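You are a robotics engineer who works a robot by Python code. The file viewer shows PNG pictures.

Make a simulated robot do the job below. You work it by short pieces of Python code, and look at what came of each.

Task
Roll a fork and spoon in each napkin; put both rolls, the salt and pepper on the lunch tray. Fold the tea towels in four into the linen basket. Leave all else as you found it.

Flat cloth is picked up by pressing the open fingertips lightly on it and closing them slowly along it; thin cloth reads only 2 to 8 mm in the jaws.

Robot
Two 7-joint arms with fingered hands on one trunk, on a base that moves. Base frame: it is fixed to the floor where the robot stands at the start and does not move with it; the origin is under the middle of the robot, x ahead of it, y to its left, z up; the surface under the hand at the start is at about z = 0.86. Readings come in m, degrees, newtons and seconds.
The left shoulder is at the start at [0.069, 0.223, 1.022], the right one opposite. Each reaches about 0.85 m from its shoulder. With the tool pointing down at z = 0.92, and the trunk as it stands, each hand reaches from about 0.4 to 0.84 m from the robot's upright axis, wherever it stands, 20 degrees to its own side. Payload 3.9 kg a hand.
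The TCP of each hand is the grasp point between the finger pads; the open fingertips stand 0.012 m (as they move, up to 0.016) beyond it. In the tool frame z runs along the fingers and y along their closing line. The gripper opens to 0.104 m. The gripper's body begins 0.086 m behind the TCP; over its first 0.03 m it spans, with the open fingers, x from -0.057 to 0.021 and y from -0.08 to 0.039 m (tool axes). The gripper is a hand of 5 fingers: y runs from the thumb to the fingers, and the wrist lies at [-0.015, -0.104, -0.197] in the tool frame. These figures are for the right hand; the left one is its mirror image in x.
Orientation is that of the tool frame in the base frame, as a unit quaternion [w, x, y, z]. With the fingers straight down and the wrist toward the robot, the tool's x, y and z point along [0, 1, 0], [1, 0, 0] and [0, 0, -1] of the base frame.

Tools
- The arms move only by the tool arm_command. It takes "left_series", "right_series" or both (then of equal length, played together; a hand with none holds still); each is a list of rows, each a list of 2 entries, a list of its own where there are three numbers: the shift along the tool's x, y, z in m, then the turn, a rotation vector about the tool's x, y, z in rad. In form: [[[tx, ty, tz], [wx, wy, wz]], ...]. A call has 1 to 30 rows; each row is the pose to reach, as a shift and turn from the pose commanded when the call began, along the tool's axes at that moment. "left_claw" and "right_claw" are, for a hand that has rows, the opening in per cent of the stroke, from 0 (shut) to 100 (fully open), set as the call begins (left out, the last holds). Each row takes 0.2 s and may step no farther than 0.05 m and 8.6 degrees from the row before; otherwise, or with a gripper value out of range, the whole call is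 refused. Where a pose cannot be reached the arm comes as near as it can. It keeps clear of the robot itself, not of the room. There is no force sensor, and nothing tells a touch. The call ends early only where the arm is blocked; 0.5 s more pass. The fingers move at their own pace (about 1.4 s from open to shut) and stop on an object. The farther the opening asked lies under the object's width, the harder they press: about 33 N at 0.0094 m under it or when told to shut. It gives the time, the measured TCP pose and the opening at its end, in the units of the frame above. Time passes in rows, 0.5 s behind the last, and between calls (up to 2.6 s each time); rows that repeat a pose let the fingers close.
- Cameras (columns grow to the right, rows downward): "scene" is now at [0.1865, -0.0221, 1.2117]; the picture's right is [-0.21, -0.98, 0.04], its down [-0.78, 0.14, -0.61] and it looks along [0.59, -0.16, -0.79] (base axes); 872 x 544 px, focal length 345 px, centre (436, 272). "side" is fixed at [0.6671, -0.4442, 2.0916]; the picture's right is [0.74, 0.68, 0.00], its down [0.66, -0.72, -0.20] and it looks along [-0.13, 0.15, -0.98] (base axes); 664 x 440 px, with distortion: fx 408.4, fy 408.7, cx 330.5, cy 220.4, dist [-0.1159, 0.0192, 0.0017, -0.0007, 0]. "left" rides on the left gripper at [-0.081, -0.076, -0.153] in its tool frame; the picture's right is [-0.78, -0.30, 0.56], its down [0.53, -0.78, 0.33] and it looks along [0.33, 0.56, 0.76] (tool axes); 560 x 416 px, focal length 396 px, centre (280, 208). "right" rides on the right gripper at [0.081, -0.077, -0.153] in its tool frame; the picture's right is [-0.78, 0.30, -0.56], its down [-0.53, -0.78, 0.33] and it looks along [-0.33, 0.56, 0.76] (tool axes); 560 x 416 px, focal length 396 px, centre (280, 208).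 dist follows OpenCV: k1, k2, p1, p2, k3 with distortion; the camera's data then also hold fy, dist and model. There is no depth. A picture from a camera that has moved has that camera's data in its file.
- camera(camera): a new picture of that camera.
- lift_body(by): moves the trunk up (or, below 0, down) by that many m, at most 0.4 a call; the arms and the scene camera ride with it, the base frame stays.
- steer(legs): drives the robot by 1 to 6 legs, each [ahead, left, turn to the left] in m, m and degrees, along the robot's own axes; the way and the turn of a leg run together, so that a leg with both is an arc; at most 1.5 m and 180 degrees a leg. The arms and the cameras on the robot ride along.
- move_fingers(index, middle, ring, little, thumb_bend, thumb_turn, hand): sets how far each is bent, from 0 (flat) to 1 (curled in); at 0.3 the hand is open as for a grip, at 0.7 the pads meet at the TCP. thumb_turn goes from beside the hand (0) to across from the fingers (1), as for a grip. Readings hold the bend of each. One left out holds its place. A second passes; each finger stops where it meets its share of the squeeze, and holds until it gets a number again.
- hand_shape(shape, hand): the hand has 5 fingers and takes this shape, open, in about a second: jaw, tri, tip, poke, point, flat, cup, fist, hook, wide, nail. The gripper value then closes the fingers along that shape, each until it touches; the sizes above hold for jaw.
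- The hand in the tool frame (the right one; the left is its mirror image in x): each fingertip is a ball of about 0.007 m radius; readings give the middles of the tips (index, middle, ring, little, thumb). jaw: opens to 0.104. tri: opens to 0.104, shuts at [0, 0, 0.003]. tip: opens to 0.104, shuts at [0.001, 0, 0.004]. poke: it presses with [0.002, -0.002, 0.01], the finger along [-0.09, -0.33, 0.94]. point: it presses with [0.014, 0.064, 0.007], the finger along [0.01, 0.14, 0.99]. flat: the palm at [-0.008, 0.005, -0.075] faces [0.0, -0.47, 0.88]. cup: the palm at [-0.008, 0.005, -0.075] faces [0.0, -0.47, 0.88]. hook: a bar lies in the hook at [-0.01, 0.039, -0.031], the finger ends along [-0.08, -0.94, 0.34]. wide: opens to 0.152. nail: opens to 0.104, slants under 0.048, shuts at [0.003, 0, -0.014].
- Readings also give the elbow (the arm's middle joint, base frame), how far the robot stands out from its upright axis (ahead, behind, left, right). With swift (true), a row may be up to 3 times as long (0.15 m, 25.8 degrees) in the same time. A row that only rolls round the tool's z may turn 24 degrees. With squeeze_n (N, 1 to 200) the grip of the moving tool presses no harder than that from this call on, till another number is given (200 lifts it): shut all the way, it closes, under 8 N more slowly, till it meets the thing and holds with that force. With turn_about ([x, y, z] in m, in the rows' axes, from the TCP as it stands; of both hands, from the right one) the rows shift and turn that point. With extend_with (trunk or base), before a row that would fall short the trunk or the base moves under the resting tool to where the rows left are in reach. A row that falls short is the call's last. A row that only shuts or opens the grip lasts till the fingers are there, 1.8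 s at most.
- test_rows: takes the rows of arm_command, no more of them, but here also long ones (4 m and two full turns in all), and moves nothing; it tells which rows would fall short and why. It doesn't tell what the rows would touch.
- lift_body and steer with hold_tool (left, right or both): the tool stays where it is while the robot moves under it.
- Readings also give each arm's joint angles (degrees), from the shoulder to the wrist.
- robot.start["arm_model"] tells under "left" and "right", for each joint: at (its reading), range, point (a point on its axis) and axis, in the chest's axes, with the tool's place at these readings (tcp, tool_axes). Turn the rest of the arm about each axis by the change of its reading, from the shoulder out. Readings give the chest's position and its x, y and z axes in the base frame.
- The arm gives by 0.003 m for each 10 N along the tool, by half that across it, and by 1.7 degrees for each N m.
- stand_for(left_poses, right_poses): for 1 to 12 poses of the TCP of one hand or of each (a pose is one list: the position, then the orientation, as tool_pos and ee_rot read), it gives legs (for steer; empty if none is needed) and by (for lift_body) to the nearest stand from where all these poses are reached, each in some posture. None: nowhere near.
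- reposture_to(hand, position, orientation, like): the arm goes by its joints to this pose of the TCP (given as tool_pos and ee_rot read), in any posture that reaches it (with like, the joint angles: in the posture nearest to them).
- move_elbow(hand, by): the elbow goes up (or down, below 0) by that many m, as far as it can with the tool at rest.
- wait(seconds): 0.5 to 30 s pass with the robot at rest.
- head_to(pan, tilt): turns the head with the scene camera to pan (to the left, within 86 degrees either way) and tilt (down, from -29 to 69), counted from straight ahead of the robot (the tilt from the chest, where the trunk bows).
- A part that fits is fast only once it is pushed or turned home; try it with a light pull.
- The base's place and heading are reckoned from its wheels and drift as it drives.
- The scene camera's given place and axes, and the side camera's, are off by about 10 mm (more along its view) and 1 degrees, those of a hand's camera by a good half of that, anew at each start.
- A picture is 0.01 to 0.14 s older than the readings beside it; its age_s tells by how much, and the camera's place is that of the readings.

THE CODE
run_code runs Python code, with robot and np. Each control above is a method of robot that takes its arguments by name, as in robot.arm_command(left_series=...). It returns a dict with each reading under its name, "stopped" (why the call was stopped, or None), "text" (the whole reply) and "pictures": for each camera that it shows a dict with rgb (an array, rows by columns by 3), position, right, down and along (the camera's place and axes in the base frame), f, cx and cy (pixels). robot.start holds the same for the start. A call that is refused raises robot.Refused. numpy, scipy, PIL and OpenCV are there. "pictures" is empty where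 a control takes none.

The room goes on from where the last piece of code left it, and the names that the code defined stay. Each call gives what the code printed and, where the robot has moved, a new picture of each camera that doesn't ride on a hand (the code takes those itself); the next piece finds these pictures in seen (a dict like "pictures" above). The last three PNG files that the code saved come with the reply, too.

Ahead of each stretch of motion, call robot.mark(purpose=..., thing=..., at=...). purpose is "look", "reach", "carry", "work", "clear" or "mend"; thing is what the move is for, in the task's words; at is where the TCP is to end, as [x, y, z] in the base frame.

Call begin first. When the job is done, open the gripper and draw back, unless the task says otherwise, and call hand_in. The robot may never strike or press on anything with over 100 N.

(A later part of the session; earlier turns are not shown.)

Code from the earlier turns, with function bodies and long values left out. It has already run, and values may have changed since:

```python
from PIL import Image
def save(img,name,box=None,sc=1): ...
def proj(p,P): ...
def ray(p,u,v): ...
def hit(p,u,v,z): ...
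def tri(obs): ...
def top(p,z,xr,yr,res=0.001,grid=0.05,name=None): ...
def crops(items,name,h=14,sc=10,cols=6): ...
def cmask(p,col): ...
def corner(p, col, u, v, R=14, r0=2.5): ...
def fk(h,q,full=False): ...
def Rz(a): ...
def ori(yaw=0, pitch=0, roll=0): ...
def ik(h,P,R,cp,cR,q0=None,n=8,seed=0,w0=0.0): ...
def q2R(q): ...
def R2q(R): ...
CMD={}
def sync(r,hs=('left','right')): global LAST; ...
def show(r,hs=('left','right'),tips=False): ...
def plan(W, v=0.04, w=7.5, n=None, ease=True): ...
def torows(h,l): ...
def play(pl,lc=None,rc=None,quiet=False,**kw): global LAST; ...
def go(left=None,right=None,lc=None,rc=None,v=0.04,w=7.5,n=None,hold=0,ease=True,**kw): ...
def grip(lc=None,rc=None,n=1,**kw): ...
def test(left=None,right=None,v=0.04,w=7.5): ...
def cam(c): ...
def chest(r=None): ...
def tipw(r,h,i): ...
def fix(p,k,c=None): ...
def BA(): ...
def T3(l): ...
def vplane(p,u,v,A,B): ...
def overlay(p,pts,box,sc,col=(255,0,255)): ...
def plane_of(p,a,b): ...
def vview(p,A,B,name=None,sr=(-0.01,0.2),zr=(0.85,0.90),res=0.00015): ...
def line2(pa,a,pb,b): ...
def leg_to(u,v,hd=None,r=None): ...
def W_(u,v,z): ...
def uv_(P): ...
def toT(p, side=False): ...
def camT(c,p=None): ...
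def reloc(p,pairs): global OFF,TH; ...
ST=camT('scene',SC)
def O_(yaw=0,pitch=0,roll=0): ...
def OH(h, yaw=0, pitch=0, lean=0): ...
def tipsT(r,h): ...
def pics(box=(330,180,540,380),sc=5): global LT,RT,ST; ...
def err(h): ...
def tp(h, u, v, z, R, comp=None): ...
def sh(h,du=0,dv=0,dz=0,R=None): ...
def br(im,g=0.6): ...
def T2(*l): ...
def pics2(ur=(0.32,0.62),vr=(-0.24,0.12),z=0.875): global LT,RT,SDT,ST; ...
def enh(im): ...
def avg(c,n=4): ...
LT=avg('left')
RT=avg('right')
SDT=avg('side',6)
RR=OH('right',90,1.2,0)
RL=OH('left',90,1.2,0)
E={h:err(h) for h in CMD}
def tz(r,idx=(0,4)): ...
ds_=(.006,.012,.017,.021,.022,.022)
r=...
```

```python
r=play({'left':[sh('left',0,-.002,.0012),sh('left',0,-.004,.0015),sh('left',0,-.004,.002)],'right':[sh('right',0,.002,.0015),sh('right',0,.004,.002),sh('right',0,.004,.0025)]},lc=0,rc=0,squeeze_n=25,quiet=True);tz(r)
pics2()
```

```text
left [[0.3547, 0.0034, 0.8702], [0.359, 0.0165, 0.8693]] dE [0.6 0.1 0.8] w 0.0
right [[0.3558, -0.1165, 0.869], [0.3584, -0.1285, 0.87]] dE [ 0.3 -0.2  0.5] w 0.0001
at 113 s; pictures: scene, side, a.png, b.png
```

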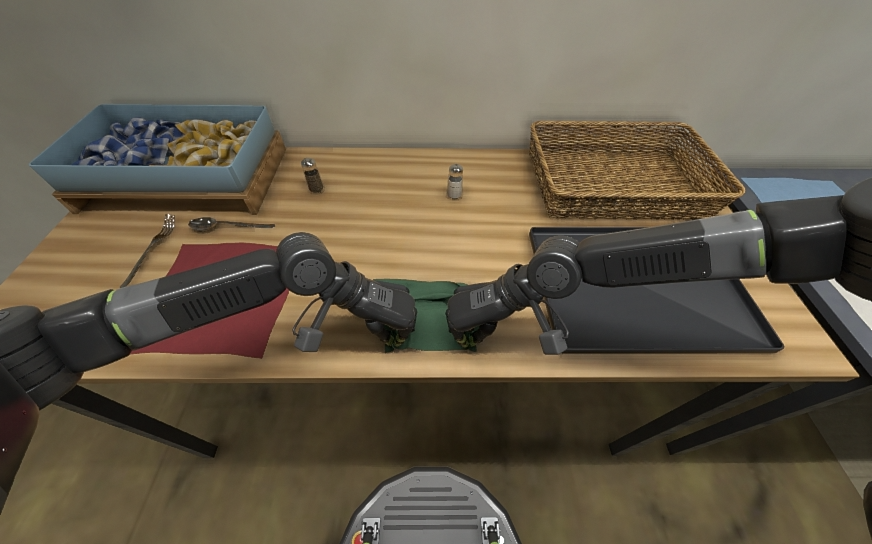

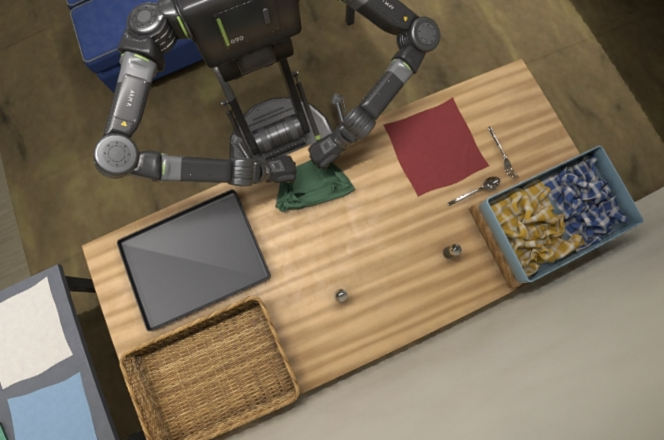

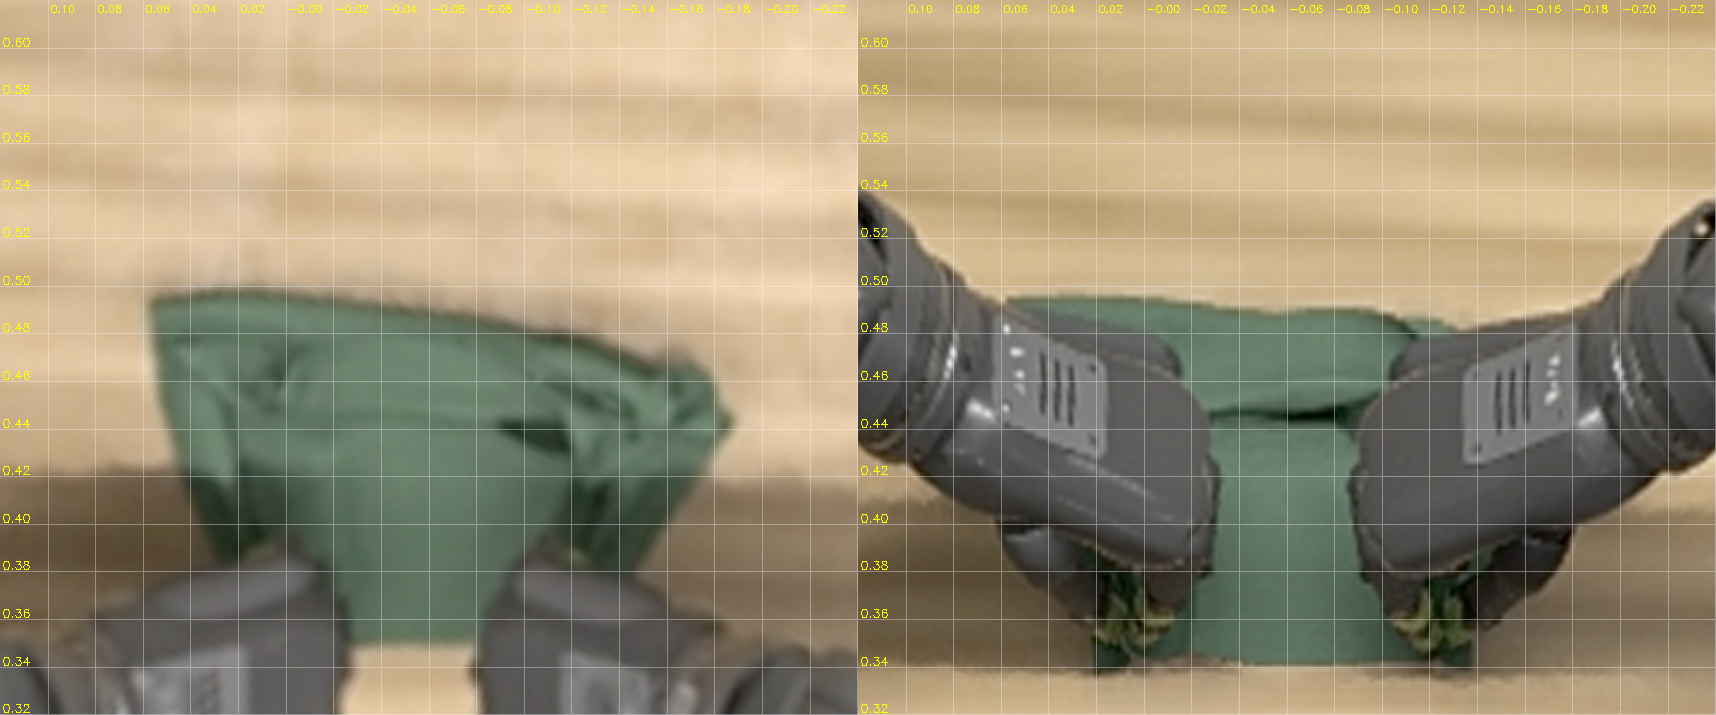

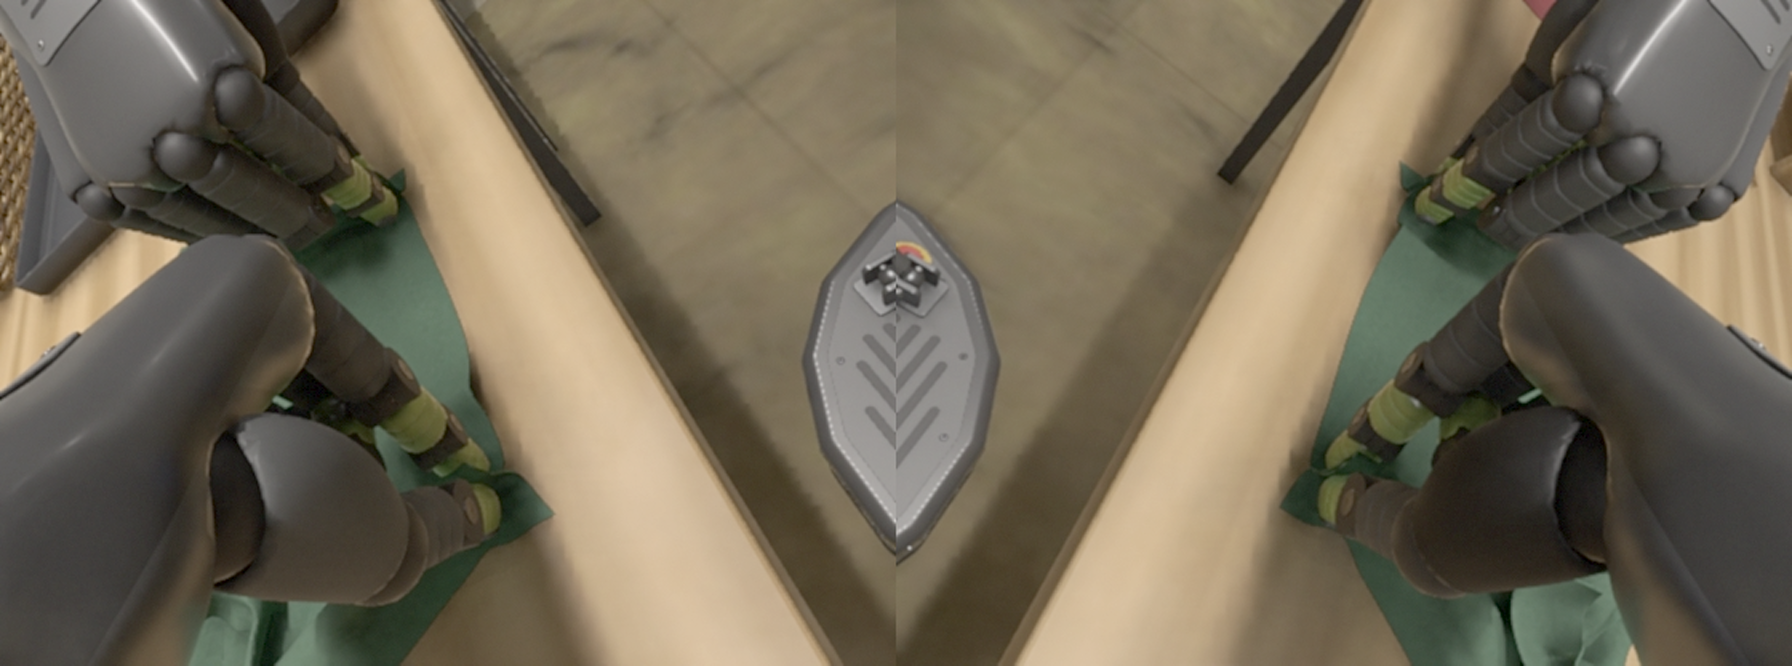

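```python
PR_=[(0.362,-0.123,0.892,0),(0.392,-0.124,0.928,-3),(0.440,-0.126,0.944,-8),(0.482,-0.128,0.928,-12),(0.505,-0.129,0.900,-15),(0.510,-0.129,0.882,-15)]
PL_=[(0.363,0.010,0.895,0),(0.400,0.008,0.938,-3),(0.455,0.006,0.958,-8),(0.505,0.003,0.938,-12),(0.534,0.001,0.902,-15),(0.540,0.000,0.880,-15)]
WL=[tp('left',u,v,z,OH('left',90-abs(l),1.2,l),E) for u,v,z,l in PL_];WR=[tp('right',u,v,z,OH('right',90-abs(l),1.2,l),E) for u,v,z,l in PR_]
test(left=WL,right=WR)
robot.mark(purpose="work",thing="near half of the green napkin round the fork and spoon",at=W_(*PR_[-1][:3]).tolist())
r=go(left=WL,right=WR,v=[.012,.018,.018,.018,.014,.010],w=5);tz(r)
pics2()
```

```text
every row is in reach
left fingertips at the last pose, as now bent (base frame): [[0.496, -0.215, 0.88], [0.523, -0.211, 0.934], [0.541, -0.211, 0.938], [0.554, -0.213, 0.94], [0.501, -0.202, 0.878]]
right fingertips at the last pose, as now bent (base frame): [[0.418, -0.317, 0.881], [0.435, -0.339, 0.938], [0.446, -0.351, 0.94], [0.455, -0.36, 0.943], [0.413, -0.329, 0.881]]
t 117.4 stopped None
  left pos [0.4997, -0.2127, 0.8829] err mm [-0.9  1.3  2.2] rot err 0.4 w 0.0 bend [0.71, 1.0, 1.0, 1.0, 0.7, 1.0] q [63.6, 15.7, -66.3, 44.9, 100.7, -69.9, -54.7] elb [0.3655, 0.0993, 1.1181]
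  right pos [0.4201, -0.3203, 0.8848] err mm [ 0.1 -0.8  0.9] rot err 0.3 w 0.0001 bend [0.71, 1.0, 1.0, 1.0, 0.69, 1.0] q [77.6, 25.2, -103.0, 60.3, 131.9, -52.2, -55.6] elb [0.1216, -0.4918, 1.1857]
left [[0.539, -0.0005, 0.88], [0.5397, 0.0124, 0.8784]] dE [ 1.   0.7 -0.5] w 0.0
right [[0.509, -0.1268, 0.8825], [0.5087, -0.1385, 0.8819]] dE [ 0.2  0.6 -0.1] w 0.0001
at 118 s; pictures: scene, side, a.png, b.png
```

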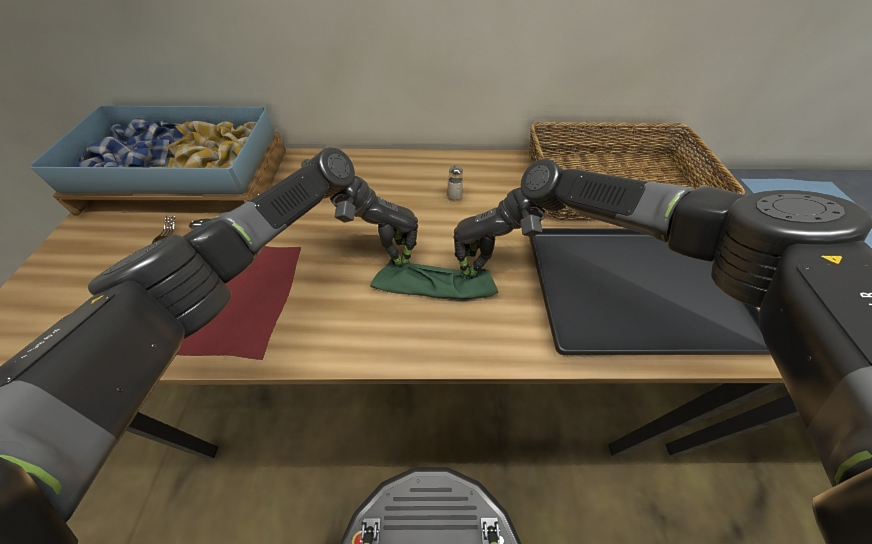

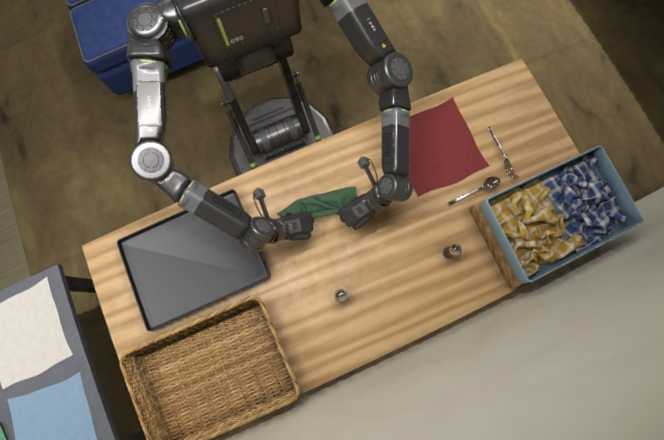

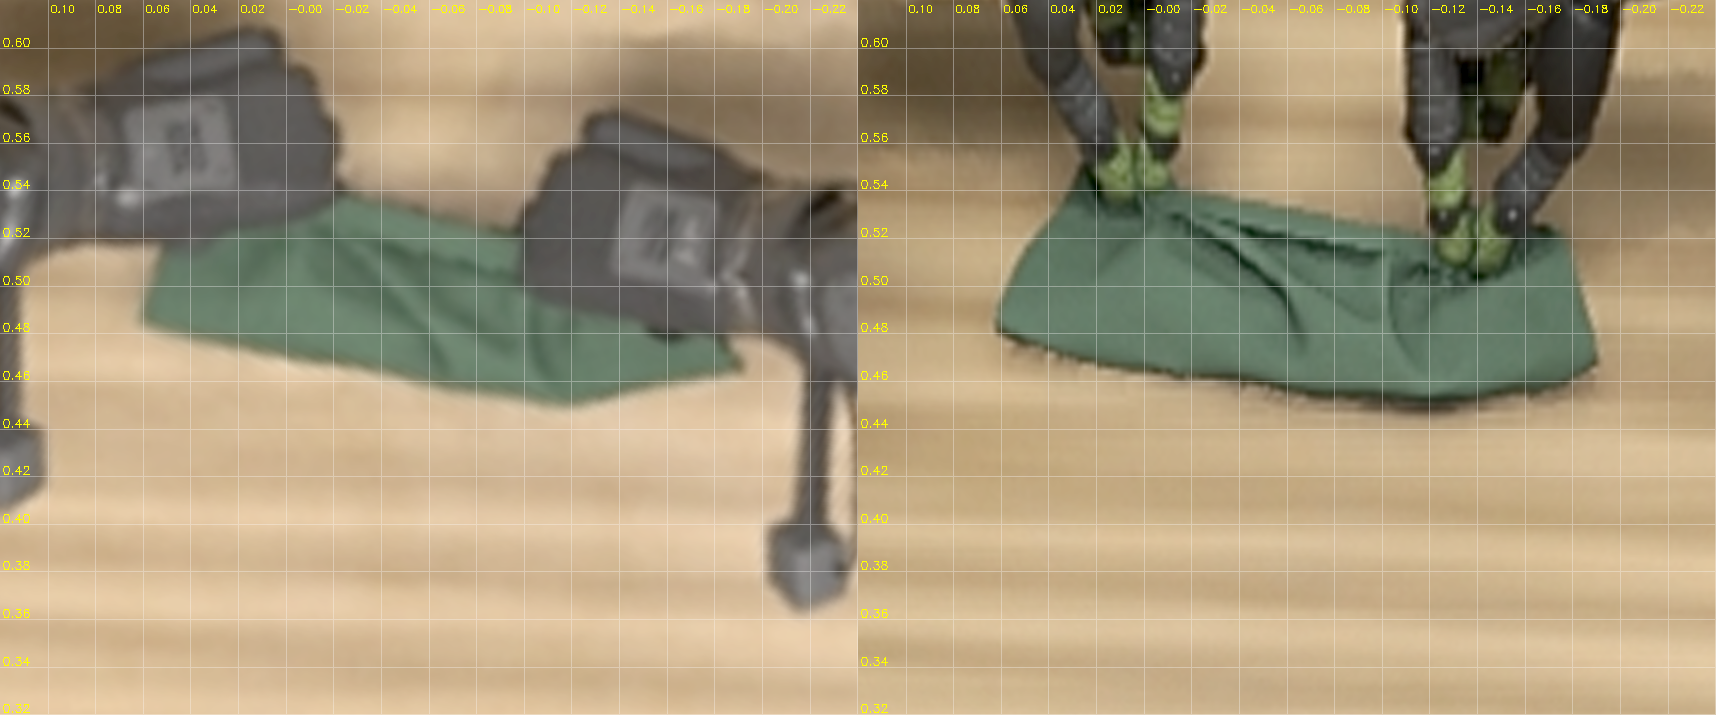

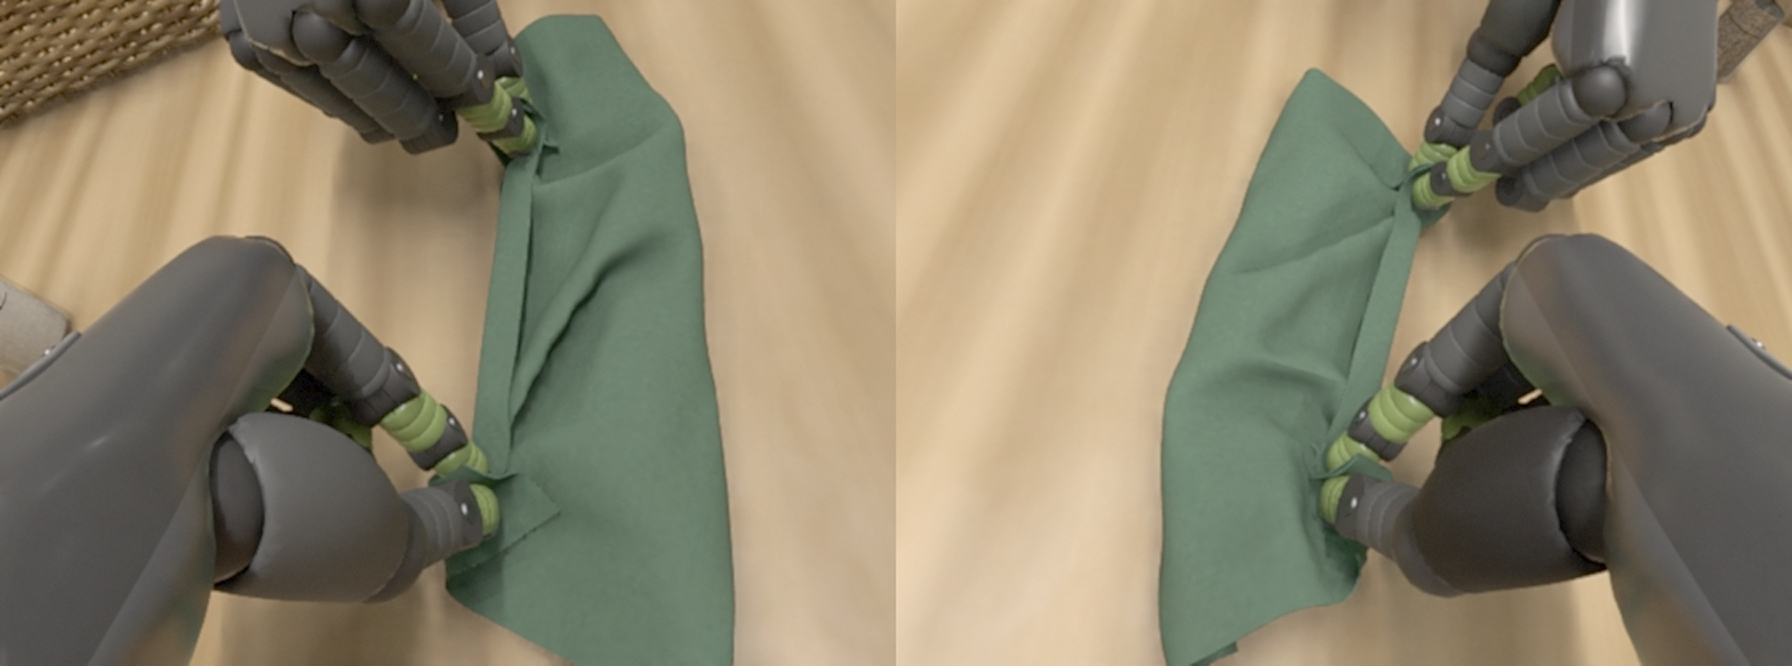

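```python
r=play({'left':[sh('left',.002,0,-.004),sh('left',.003,0,-.007)],'right':[sh('right',.003,0,-.005),sh('right',.005,0,-.009)]},quiet=True)
robot.mark(purpose="clear",thing="green napkin roll",at=W_(0.50,-0.21,0.96).tolist())
r=play({'left':[sh('left',0,d_) for d_ in(.006,.014,.022,.026)],'right':[sh('right',0,-d_) for d_ in(.006,.014,.022,.026)]},lc=46,rc=46,quiet=True)
r=go(left=[sh('left',.003,.005,.03),(W_(0.52,0.10,0.96),OH('left',70,1.2,0))],right=[sh('right',.003,-.005,.03),(W_(0.50,-0.21,0.96),OH('right',70,1.2,0))],v=[.012,.025],w=6)
pics2();save(br(ST['rgb'],.7),'c.png',box=(350,235,520,325),sc=8)
```

```text
t 122.3 stopped None
  left pos [0.5167, -0.1111, 0.962] err mm [-1.5  2.3  2. ] rot err 0.2 w 0.048 bend [0.51, 0.93, 0.95, 0.96, 0.51, 1.0] q [65.4, 42.6, -67.9, 83.4, 94.2, -61.2, -38.7] elb [0.3694, 0.2465, 1.1527]
  right pos [0.3776, -0.3924, 0.9612] err mm [-0.1 -1.9  1.2] rot err 0.3 w 0.047 bend [0.51, 0.93, 0.95, 0.96, 0.53, 1.0] q [93.4, 45.2, -111.6, 89.6, 118.2, -38.4, -41.8] elb [0.036, -0.5596, 1.2567]
at 122 s; pictures: scene, side, a.png, b.png, c.png
```

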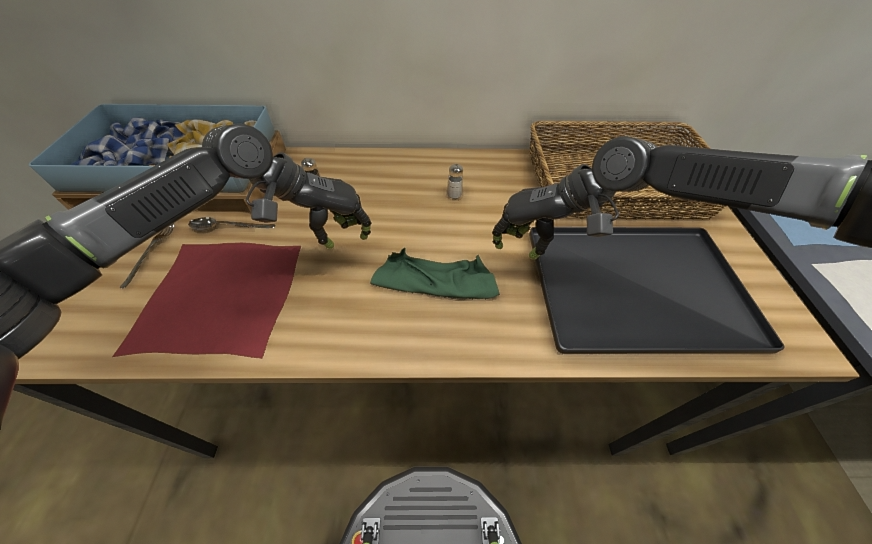

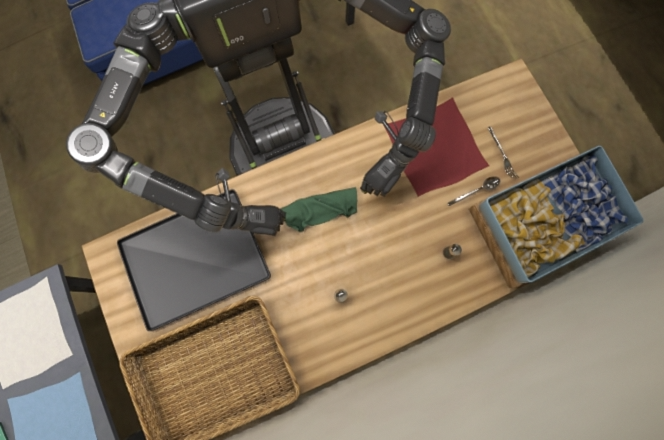

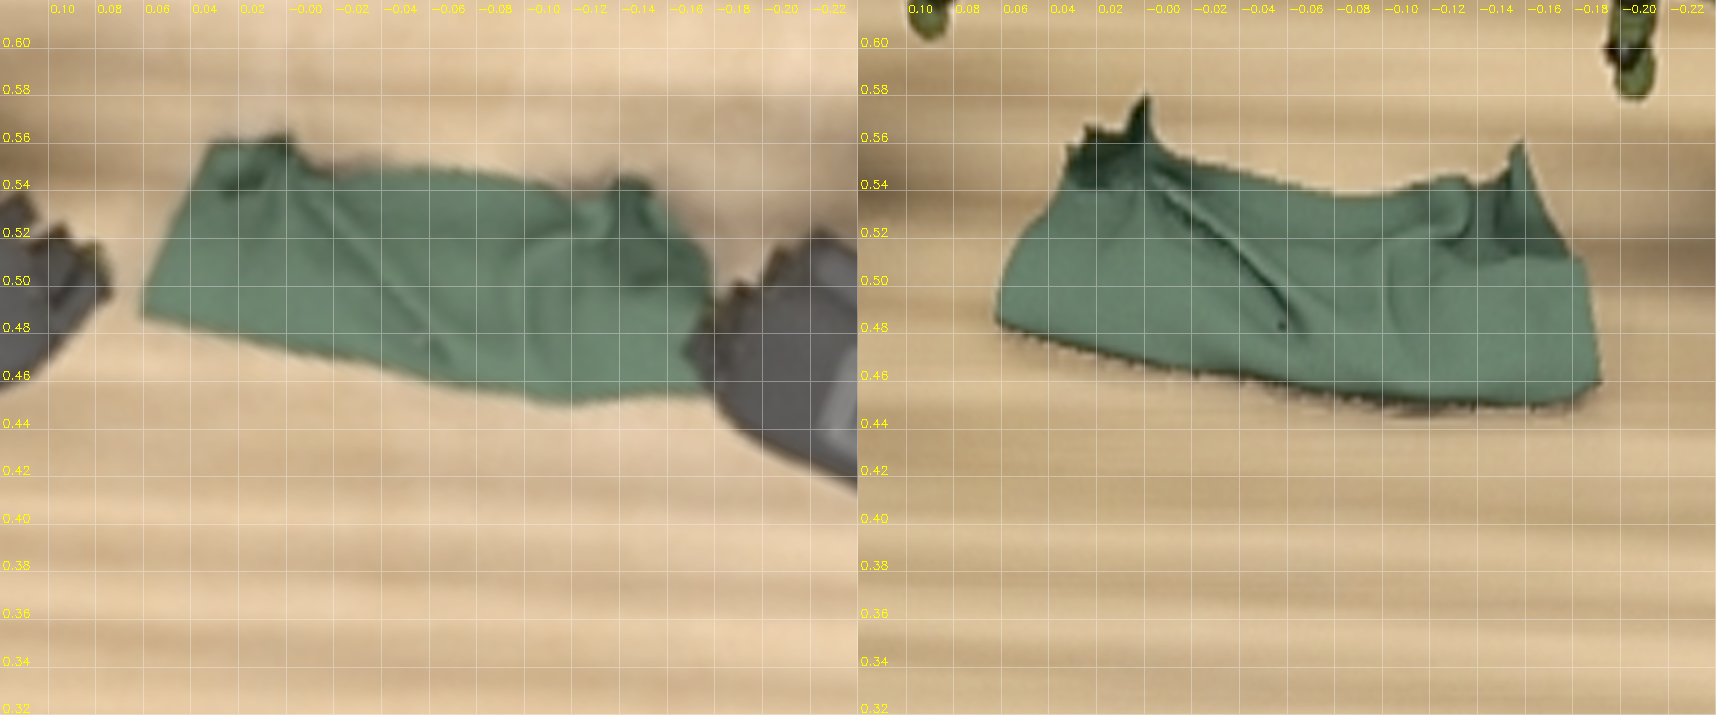

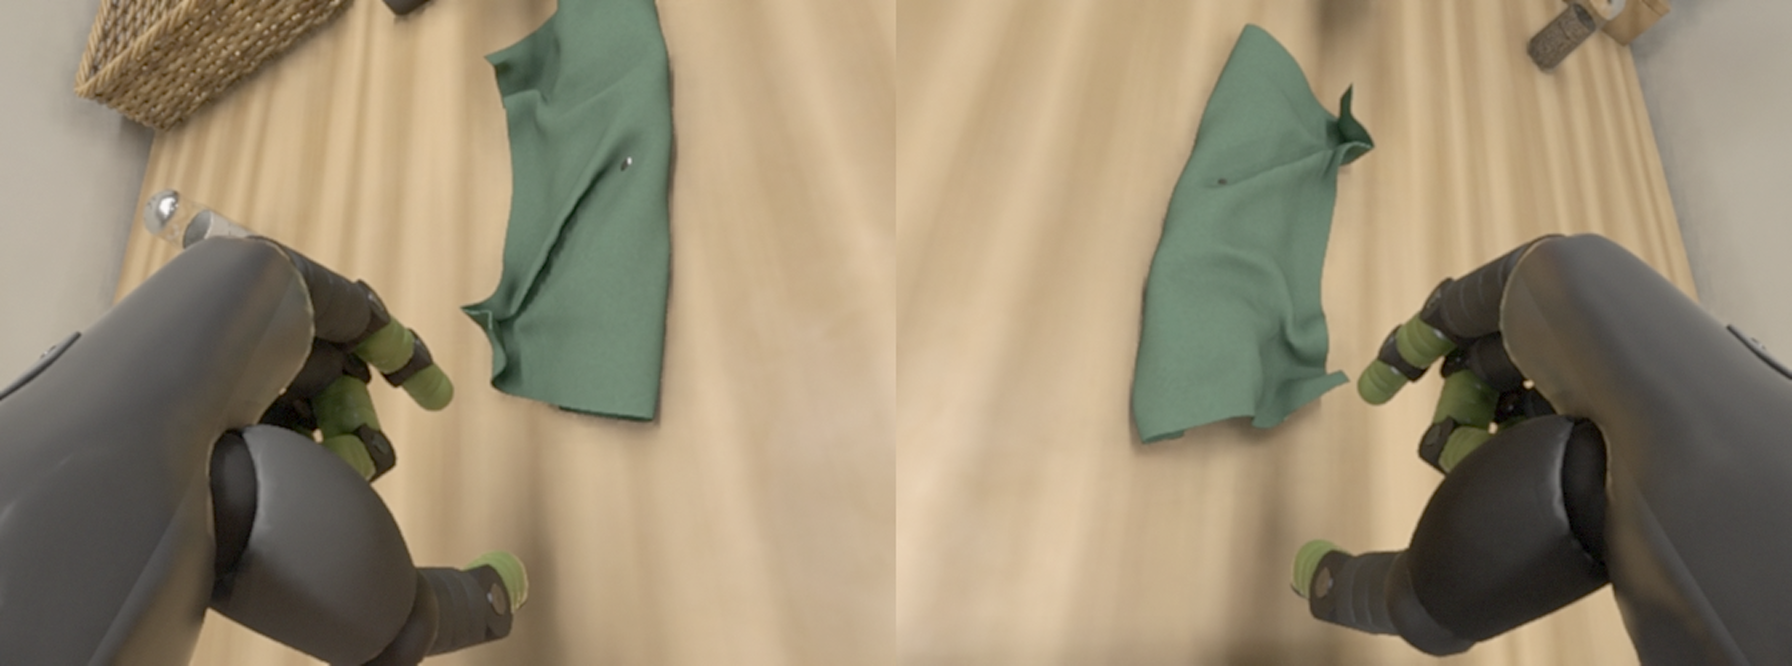

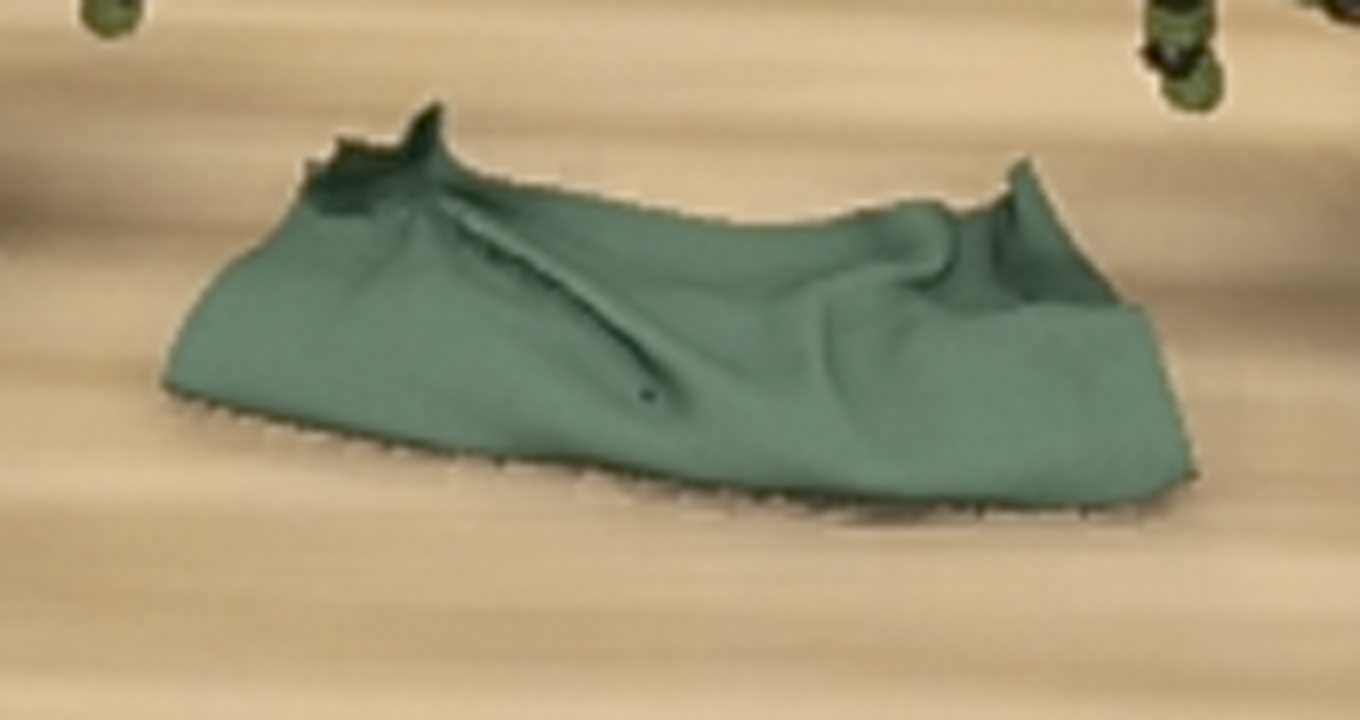

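```python
T2((LT,391.5,101.5),(RT,203.5,113),(ST,431,284.3))
LT=avg('left');RT=avg('right')
save(enh(LT['rgb'][0:280,270:440]),'a.png',sc=4);save(enh(RT['rgb'][0:290,130:310]),'b.png',sc=4)
```

```text
[ 0.4795 -0.0581  0.877 ] [[-2.3, -0.7], [-0.9, 0.2], [-0.4, 0.5]]
at 122 s; pictures: a.png, b.png
```

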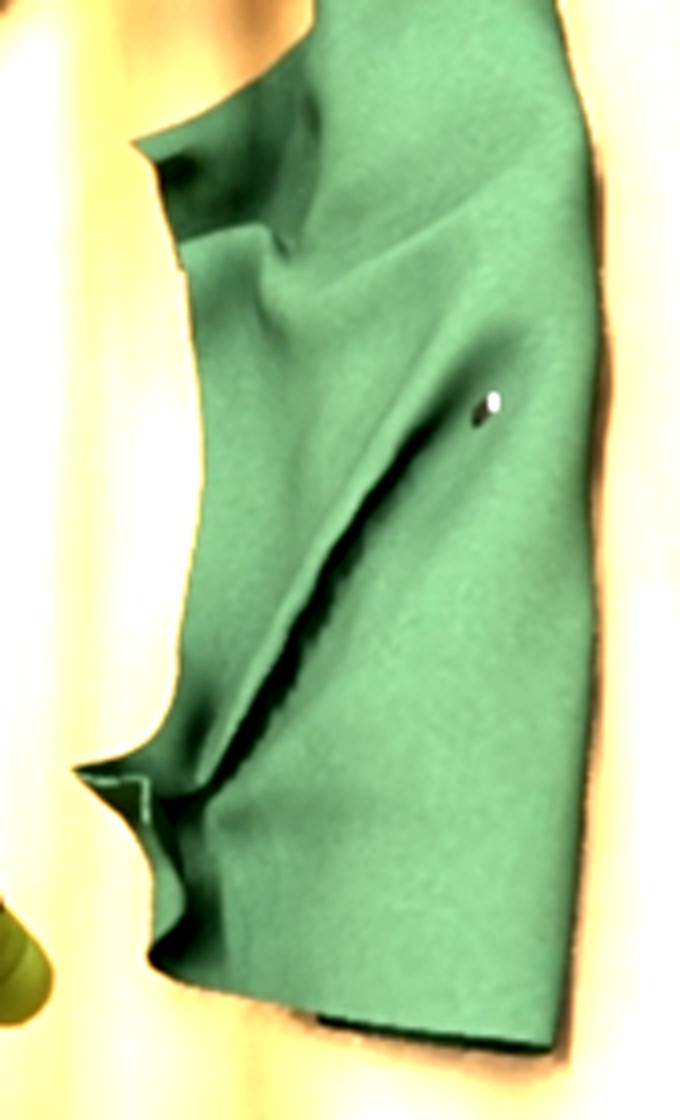

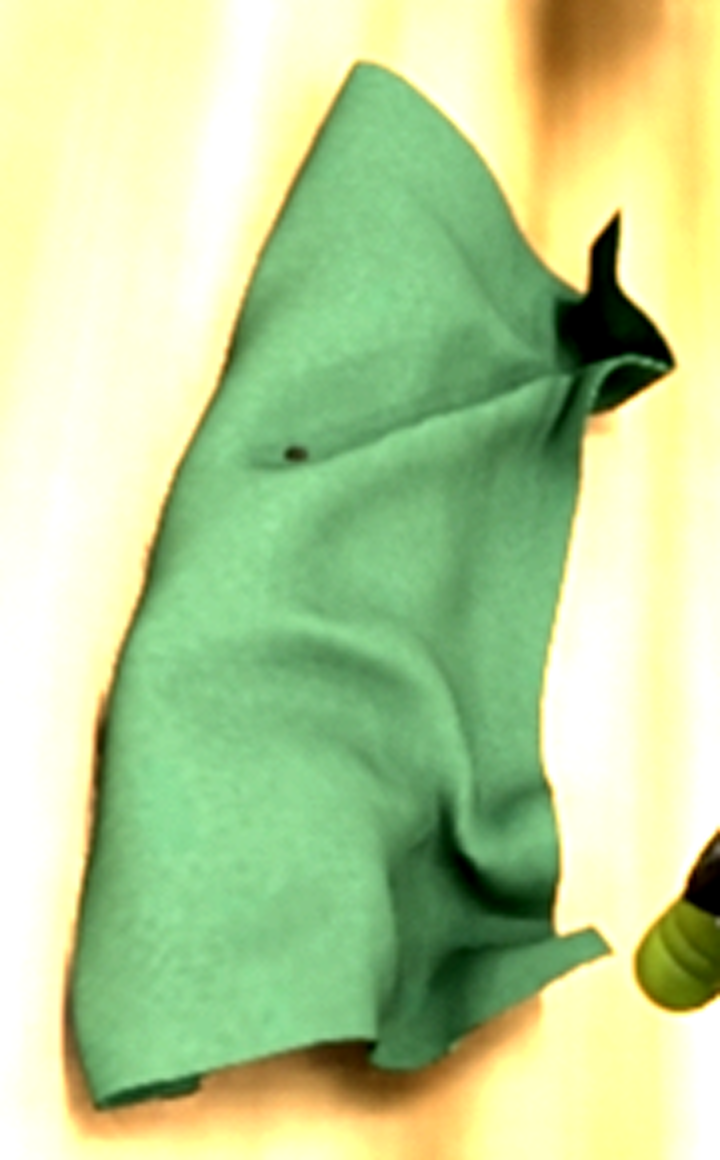

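```python
print('left pleat apex');T2((LT,288.5,192),(RT,298,91),(ST,404.5,247.5))
print('left corner tip');T2((RT,284.5,53),(ST,392.5,252.5),(LT,308,238))
print('right corner tip');T2((LT,303.5,35.5),(RT,282.5,236),(ST,478,254.5))
print('right pleat');T2((LT,315,61),(RT,268,219))
top(ST,0.864,(0.42,0.62),(-0.22,0.10),res=0.00025,grid=0.02,name='a.png')
```

```text
left pleat apex
[ 0.5659 -0.0021  0.888 ] [[-2.0, -1.1], [0.0, 0.4], [-0.5, 0.8]]
left corner tip
[0.5518 0.0319 0.8867] [[-0.0, 5.5], [-5.2, 1.2], [-3.7, -10.6]]
right corner tip
[ 0.5425 -0.1537  0.8942] [[-1.4, -1.2], [-0.0, 1.3], [-0.8, 0.6]]
right pleat
[ 0.54   -0.1338  0.8775] [[-0.5, -0.0], [-0.6, -0.1]]
at 122 s; pictures: a.png
```

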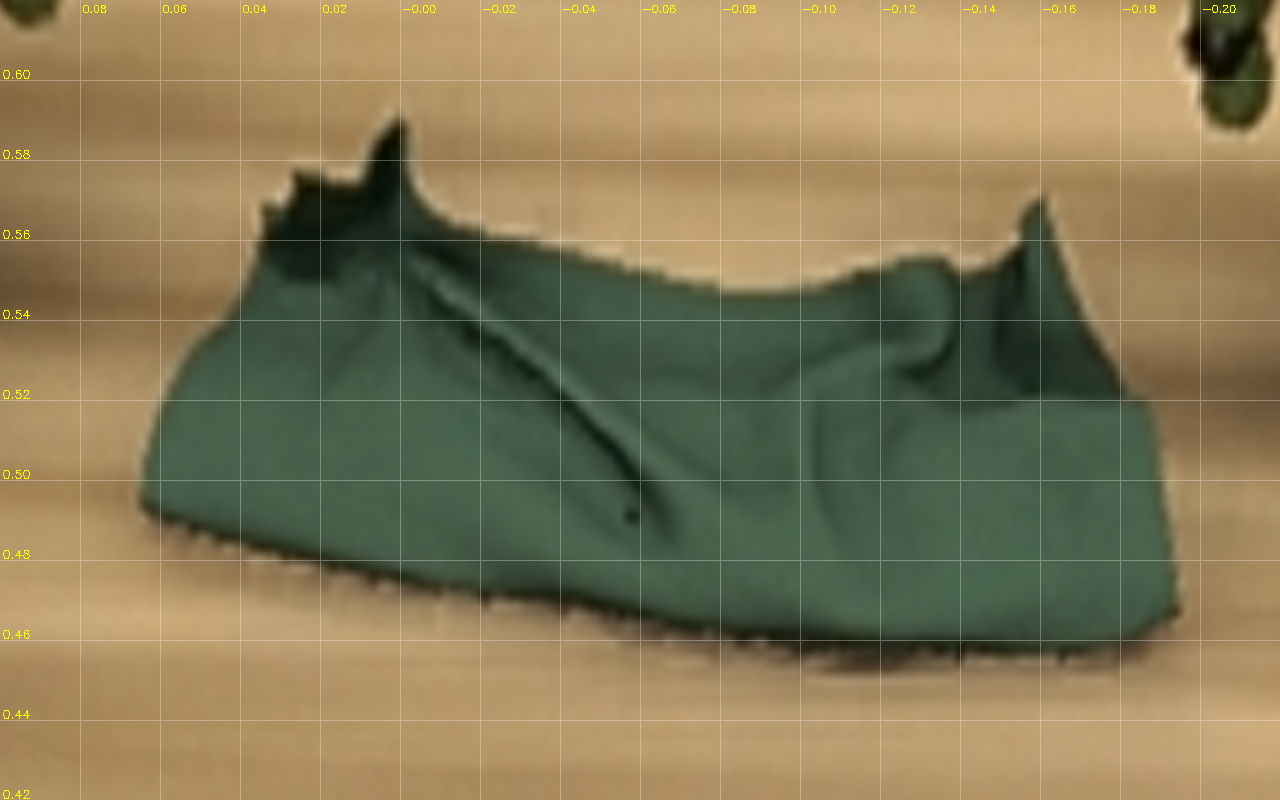

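```python
print(hit(RT,226,266,0.866),hit(RT,262,238,0.868),hit(LT,308,242,0.87))
RL=OH('left',15,0,0);RR=OH('right',-15,0,0)
WL=[tp('left',0.552,0.03,0.915,RL,E),tp('left',0.553,0.022,0.877,RL,E)];WR=[tp('right',0.532,-0.165,0.92,RR,E),tp('right',0.535,-0.157,0.883,RR,E)]
test(left=WL,right=WR)
robot.mark(purpose="mend",thing="corners of the green napkin",at=WR[-1][0].tolist())
r=go(left=WL,right=WR,lc=30,rc=27,v=[.03,.012],w=7.5);tz(r)
pics2(ur=(0.38,0.68))
```

```text
[ 0.51225569 -0.17318771  0.866     ] [ 0.54116857 -0.14632358  0.868     ] [0.55854348 0.03648869 0.87      ]
every row is in reach
left fingertips at the last pose, as now bent (base frame): [[0.543, -0.217, 0.876], [0.521, -0.188, 0.927], [0.529, -0.174, 0.936], [0.535, -0.165, 0.942], [0.493, -0.178, 0.877]]
right fingertips at the last pose, as now bent (base frame): [[0.454, -0.375, 0.882], [0.421, -0.36, 0.933], [0.409, -0.371, 0.942], [0.401, -0.379, 0.948], [0.405, -0.336, 0.883]]
t 125.8 stopped None
  left pos [0.5195, -0.1971, 0.8804] err mm [-0.   1.8  2.5] rot err 0.3 w 0.0288 bend [0.57, 0.93, 0.95, 0.96, 0.58, 1.0] q [59.2, 27.6, -75.3, 85.2, 36.8, -59.8, 47.6] elb [0.3621, 0.1702, 1.1048]
  right pos [0.4298, -0.355, 0.8854] err mm [-1.1 -0.9 -0.4] rot err 0.2 w 0.0242 bend [0.59, 0.93, 0.95, 0.96, 0.61, 1.0] q [84.0, 23.4, -112.5, 90.5, 43.0, -67.7, 101.9] elb [0.1371, -0.4863, 1.2137]
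left [[0.5757, 0.0168, 0.8753], [0.5304, 0.03, 0.8776]] dE [ 1.8  1.2 -0.2] w 0.0288
right [[0.5538, -0.1626, 0.8809], [0.5129, -0.151, 0.8833]] dE [-1.   0.6 -1.4] w 0.0242
at 126 s; pictures: scene, side, a.png, b.png
```

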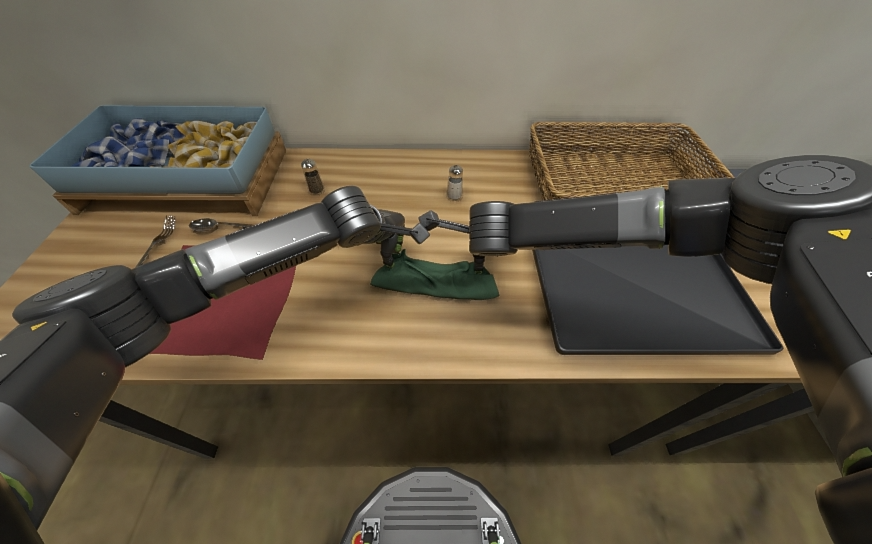

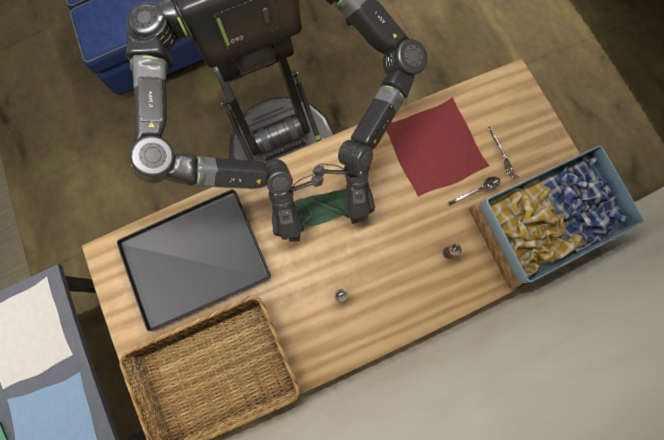

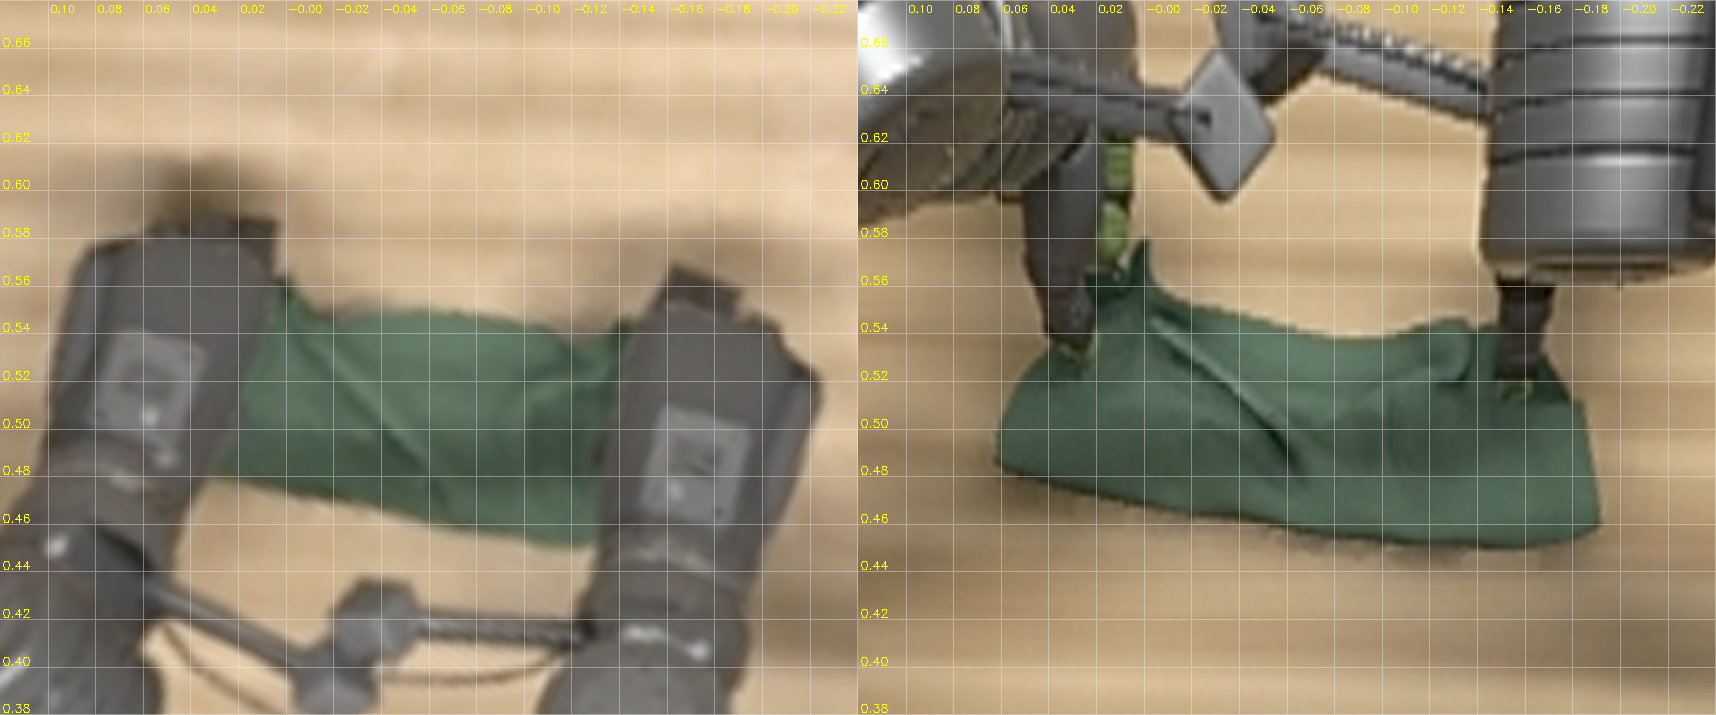

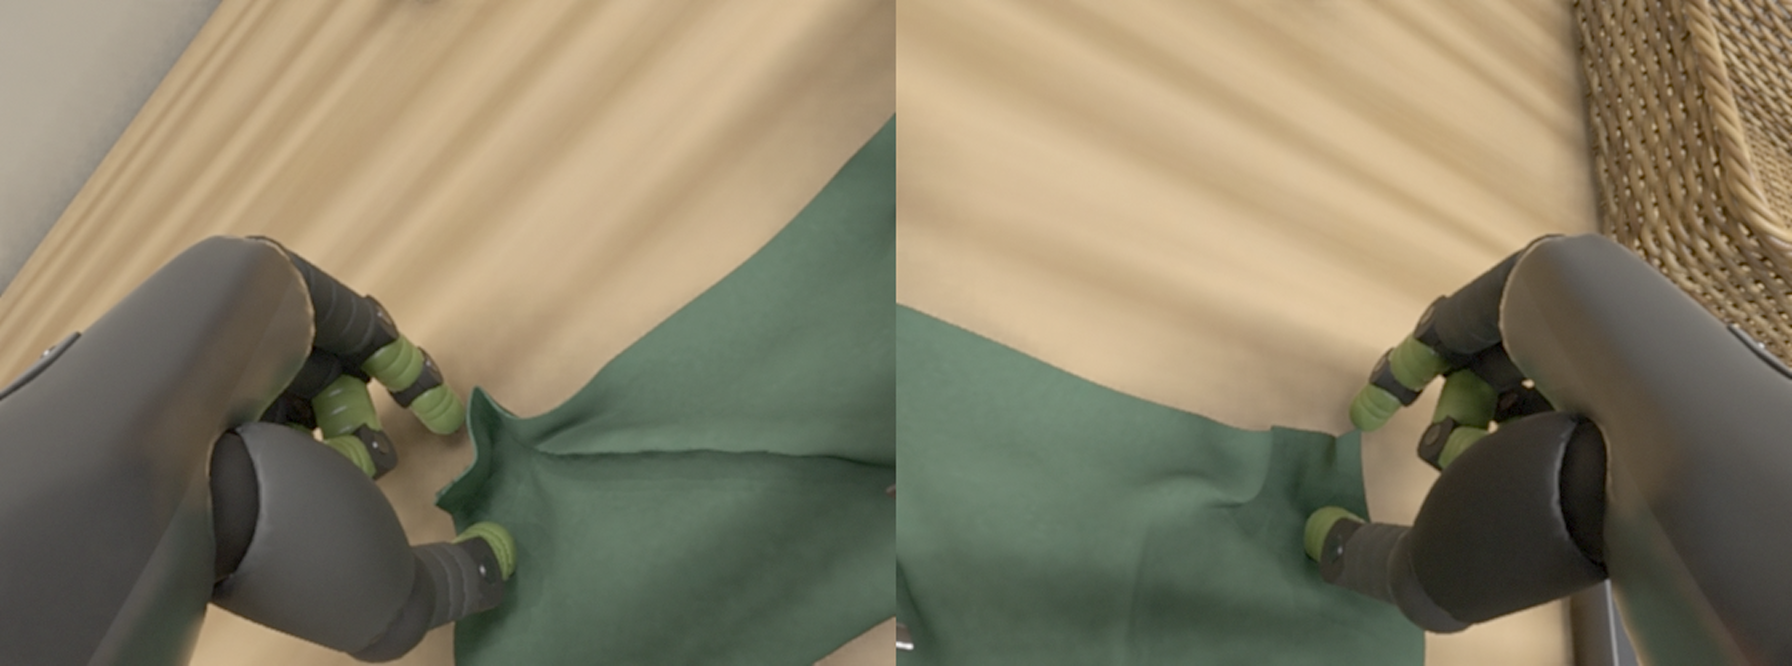

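```python
r=play({'left':[sh('left',.001,0,-.001)]*4,'right':[sh('right',.001,0,0)]*4},lc=0,rc=0,squeeze_n=25,quiet=True);tz(r)
PR_=[(0.522,-0.163,0.908,-5,0),(0.475,-0.168,0.940,5,8),(0.415,-0.172,0.930,15,15),(0.375,-0.172,0.895,20,22),(0.362,-0.172,0.880,20,25)]
PL_=[(0.538,0.030,0.912,15,0),(0.485,0.040,0.952,15,8),(0.420,0.048,0.938,18,15),(0.377,0.050,0.897,20,22),(0.362,0.050,0.880,20,25)]
WL=[tp('left',u,v,z,OH('left',y,p,0),E) for u,v,z,y,p in PL_];WR=[tp('right',u,v,z,OH('right',y,p,0),E) for u,v,z,y,p in PR_]
test(left=WL,right=WR)
robot.mark(purpose="mend",thing="outer half of the green napkin",at=WR[-1][0].tolist())
r=go(left=WL,right=WR,v=[.014,.02,.02,.018,.010],w=5);tz(r)
pics2()
```

```text
left [[0.5576, 0.0199, 0.8752], [0.5451, 0.0246, 0.8771]] dE [0.8 0.3 0.2] w 0.0
right [[0.5408, -0.1564, 0.8825], [0.5262, -0.1558, 0.8819]] dE [-0.9  0.  -0.1] w 0.0
every row is in reach
left fingertips at the last pose, as now bent (base frame): [[0.356, -0.1, 0.881], [0.343, -0.073, 0.924], [0.349, -0.057, 0.93], [0.355, -0.046, 0.935], [0.348, -0.09, 0.875]]
right fingertips at the last pose, as now bent (base frame): [[0.27, -0.301, 0.881], [0.239, -0.309, 0.924], [0.232, -0.325, 0.93], [0.228, -0.336, 0.936], [0.258, -0.302, 0.876]]
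t 131.9 stopped None
  left pos [0.3536, -0.0945, 0.883] err mm [-1.   1.6  2.4] rot err 0.0 w 0.0 bend [0.69, 1.0, 1.0, 1.0, 0.7, 1.0] q [30.4, 52.9, -79.6, 129.6, -22.3, -57.3, 79.5] elb [0.273, 0.3364, 1.0711]
  right pos [0.2629, -0.3009, 0.8824] err mm [-1.2 -0.5 -0.6] rot err 0.1 w 0.0 bend [0.71, 1.0, 1.0, 1.0, 0.7, 1.0] q [68.1, 48.9, -123.5, 130.2, -25.3, -67.9, 106.6] elb [0.0008, -0.5607, 1.1559]
left [[0.3656, 0.0492, 0.8804], [0.3573, 0.0549, 0.8762]] dE [ 0.8  0.9 -0.3] w 0.0
right [[0.3617, -0.1695, 0.8801], [0.3582, -0.178, 0.8768]] dE [-1.   1.  -1.6] w 0.0
at 132 s; pictures: scene, side, a.png, b.png
```

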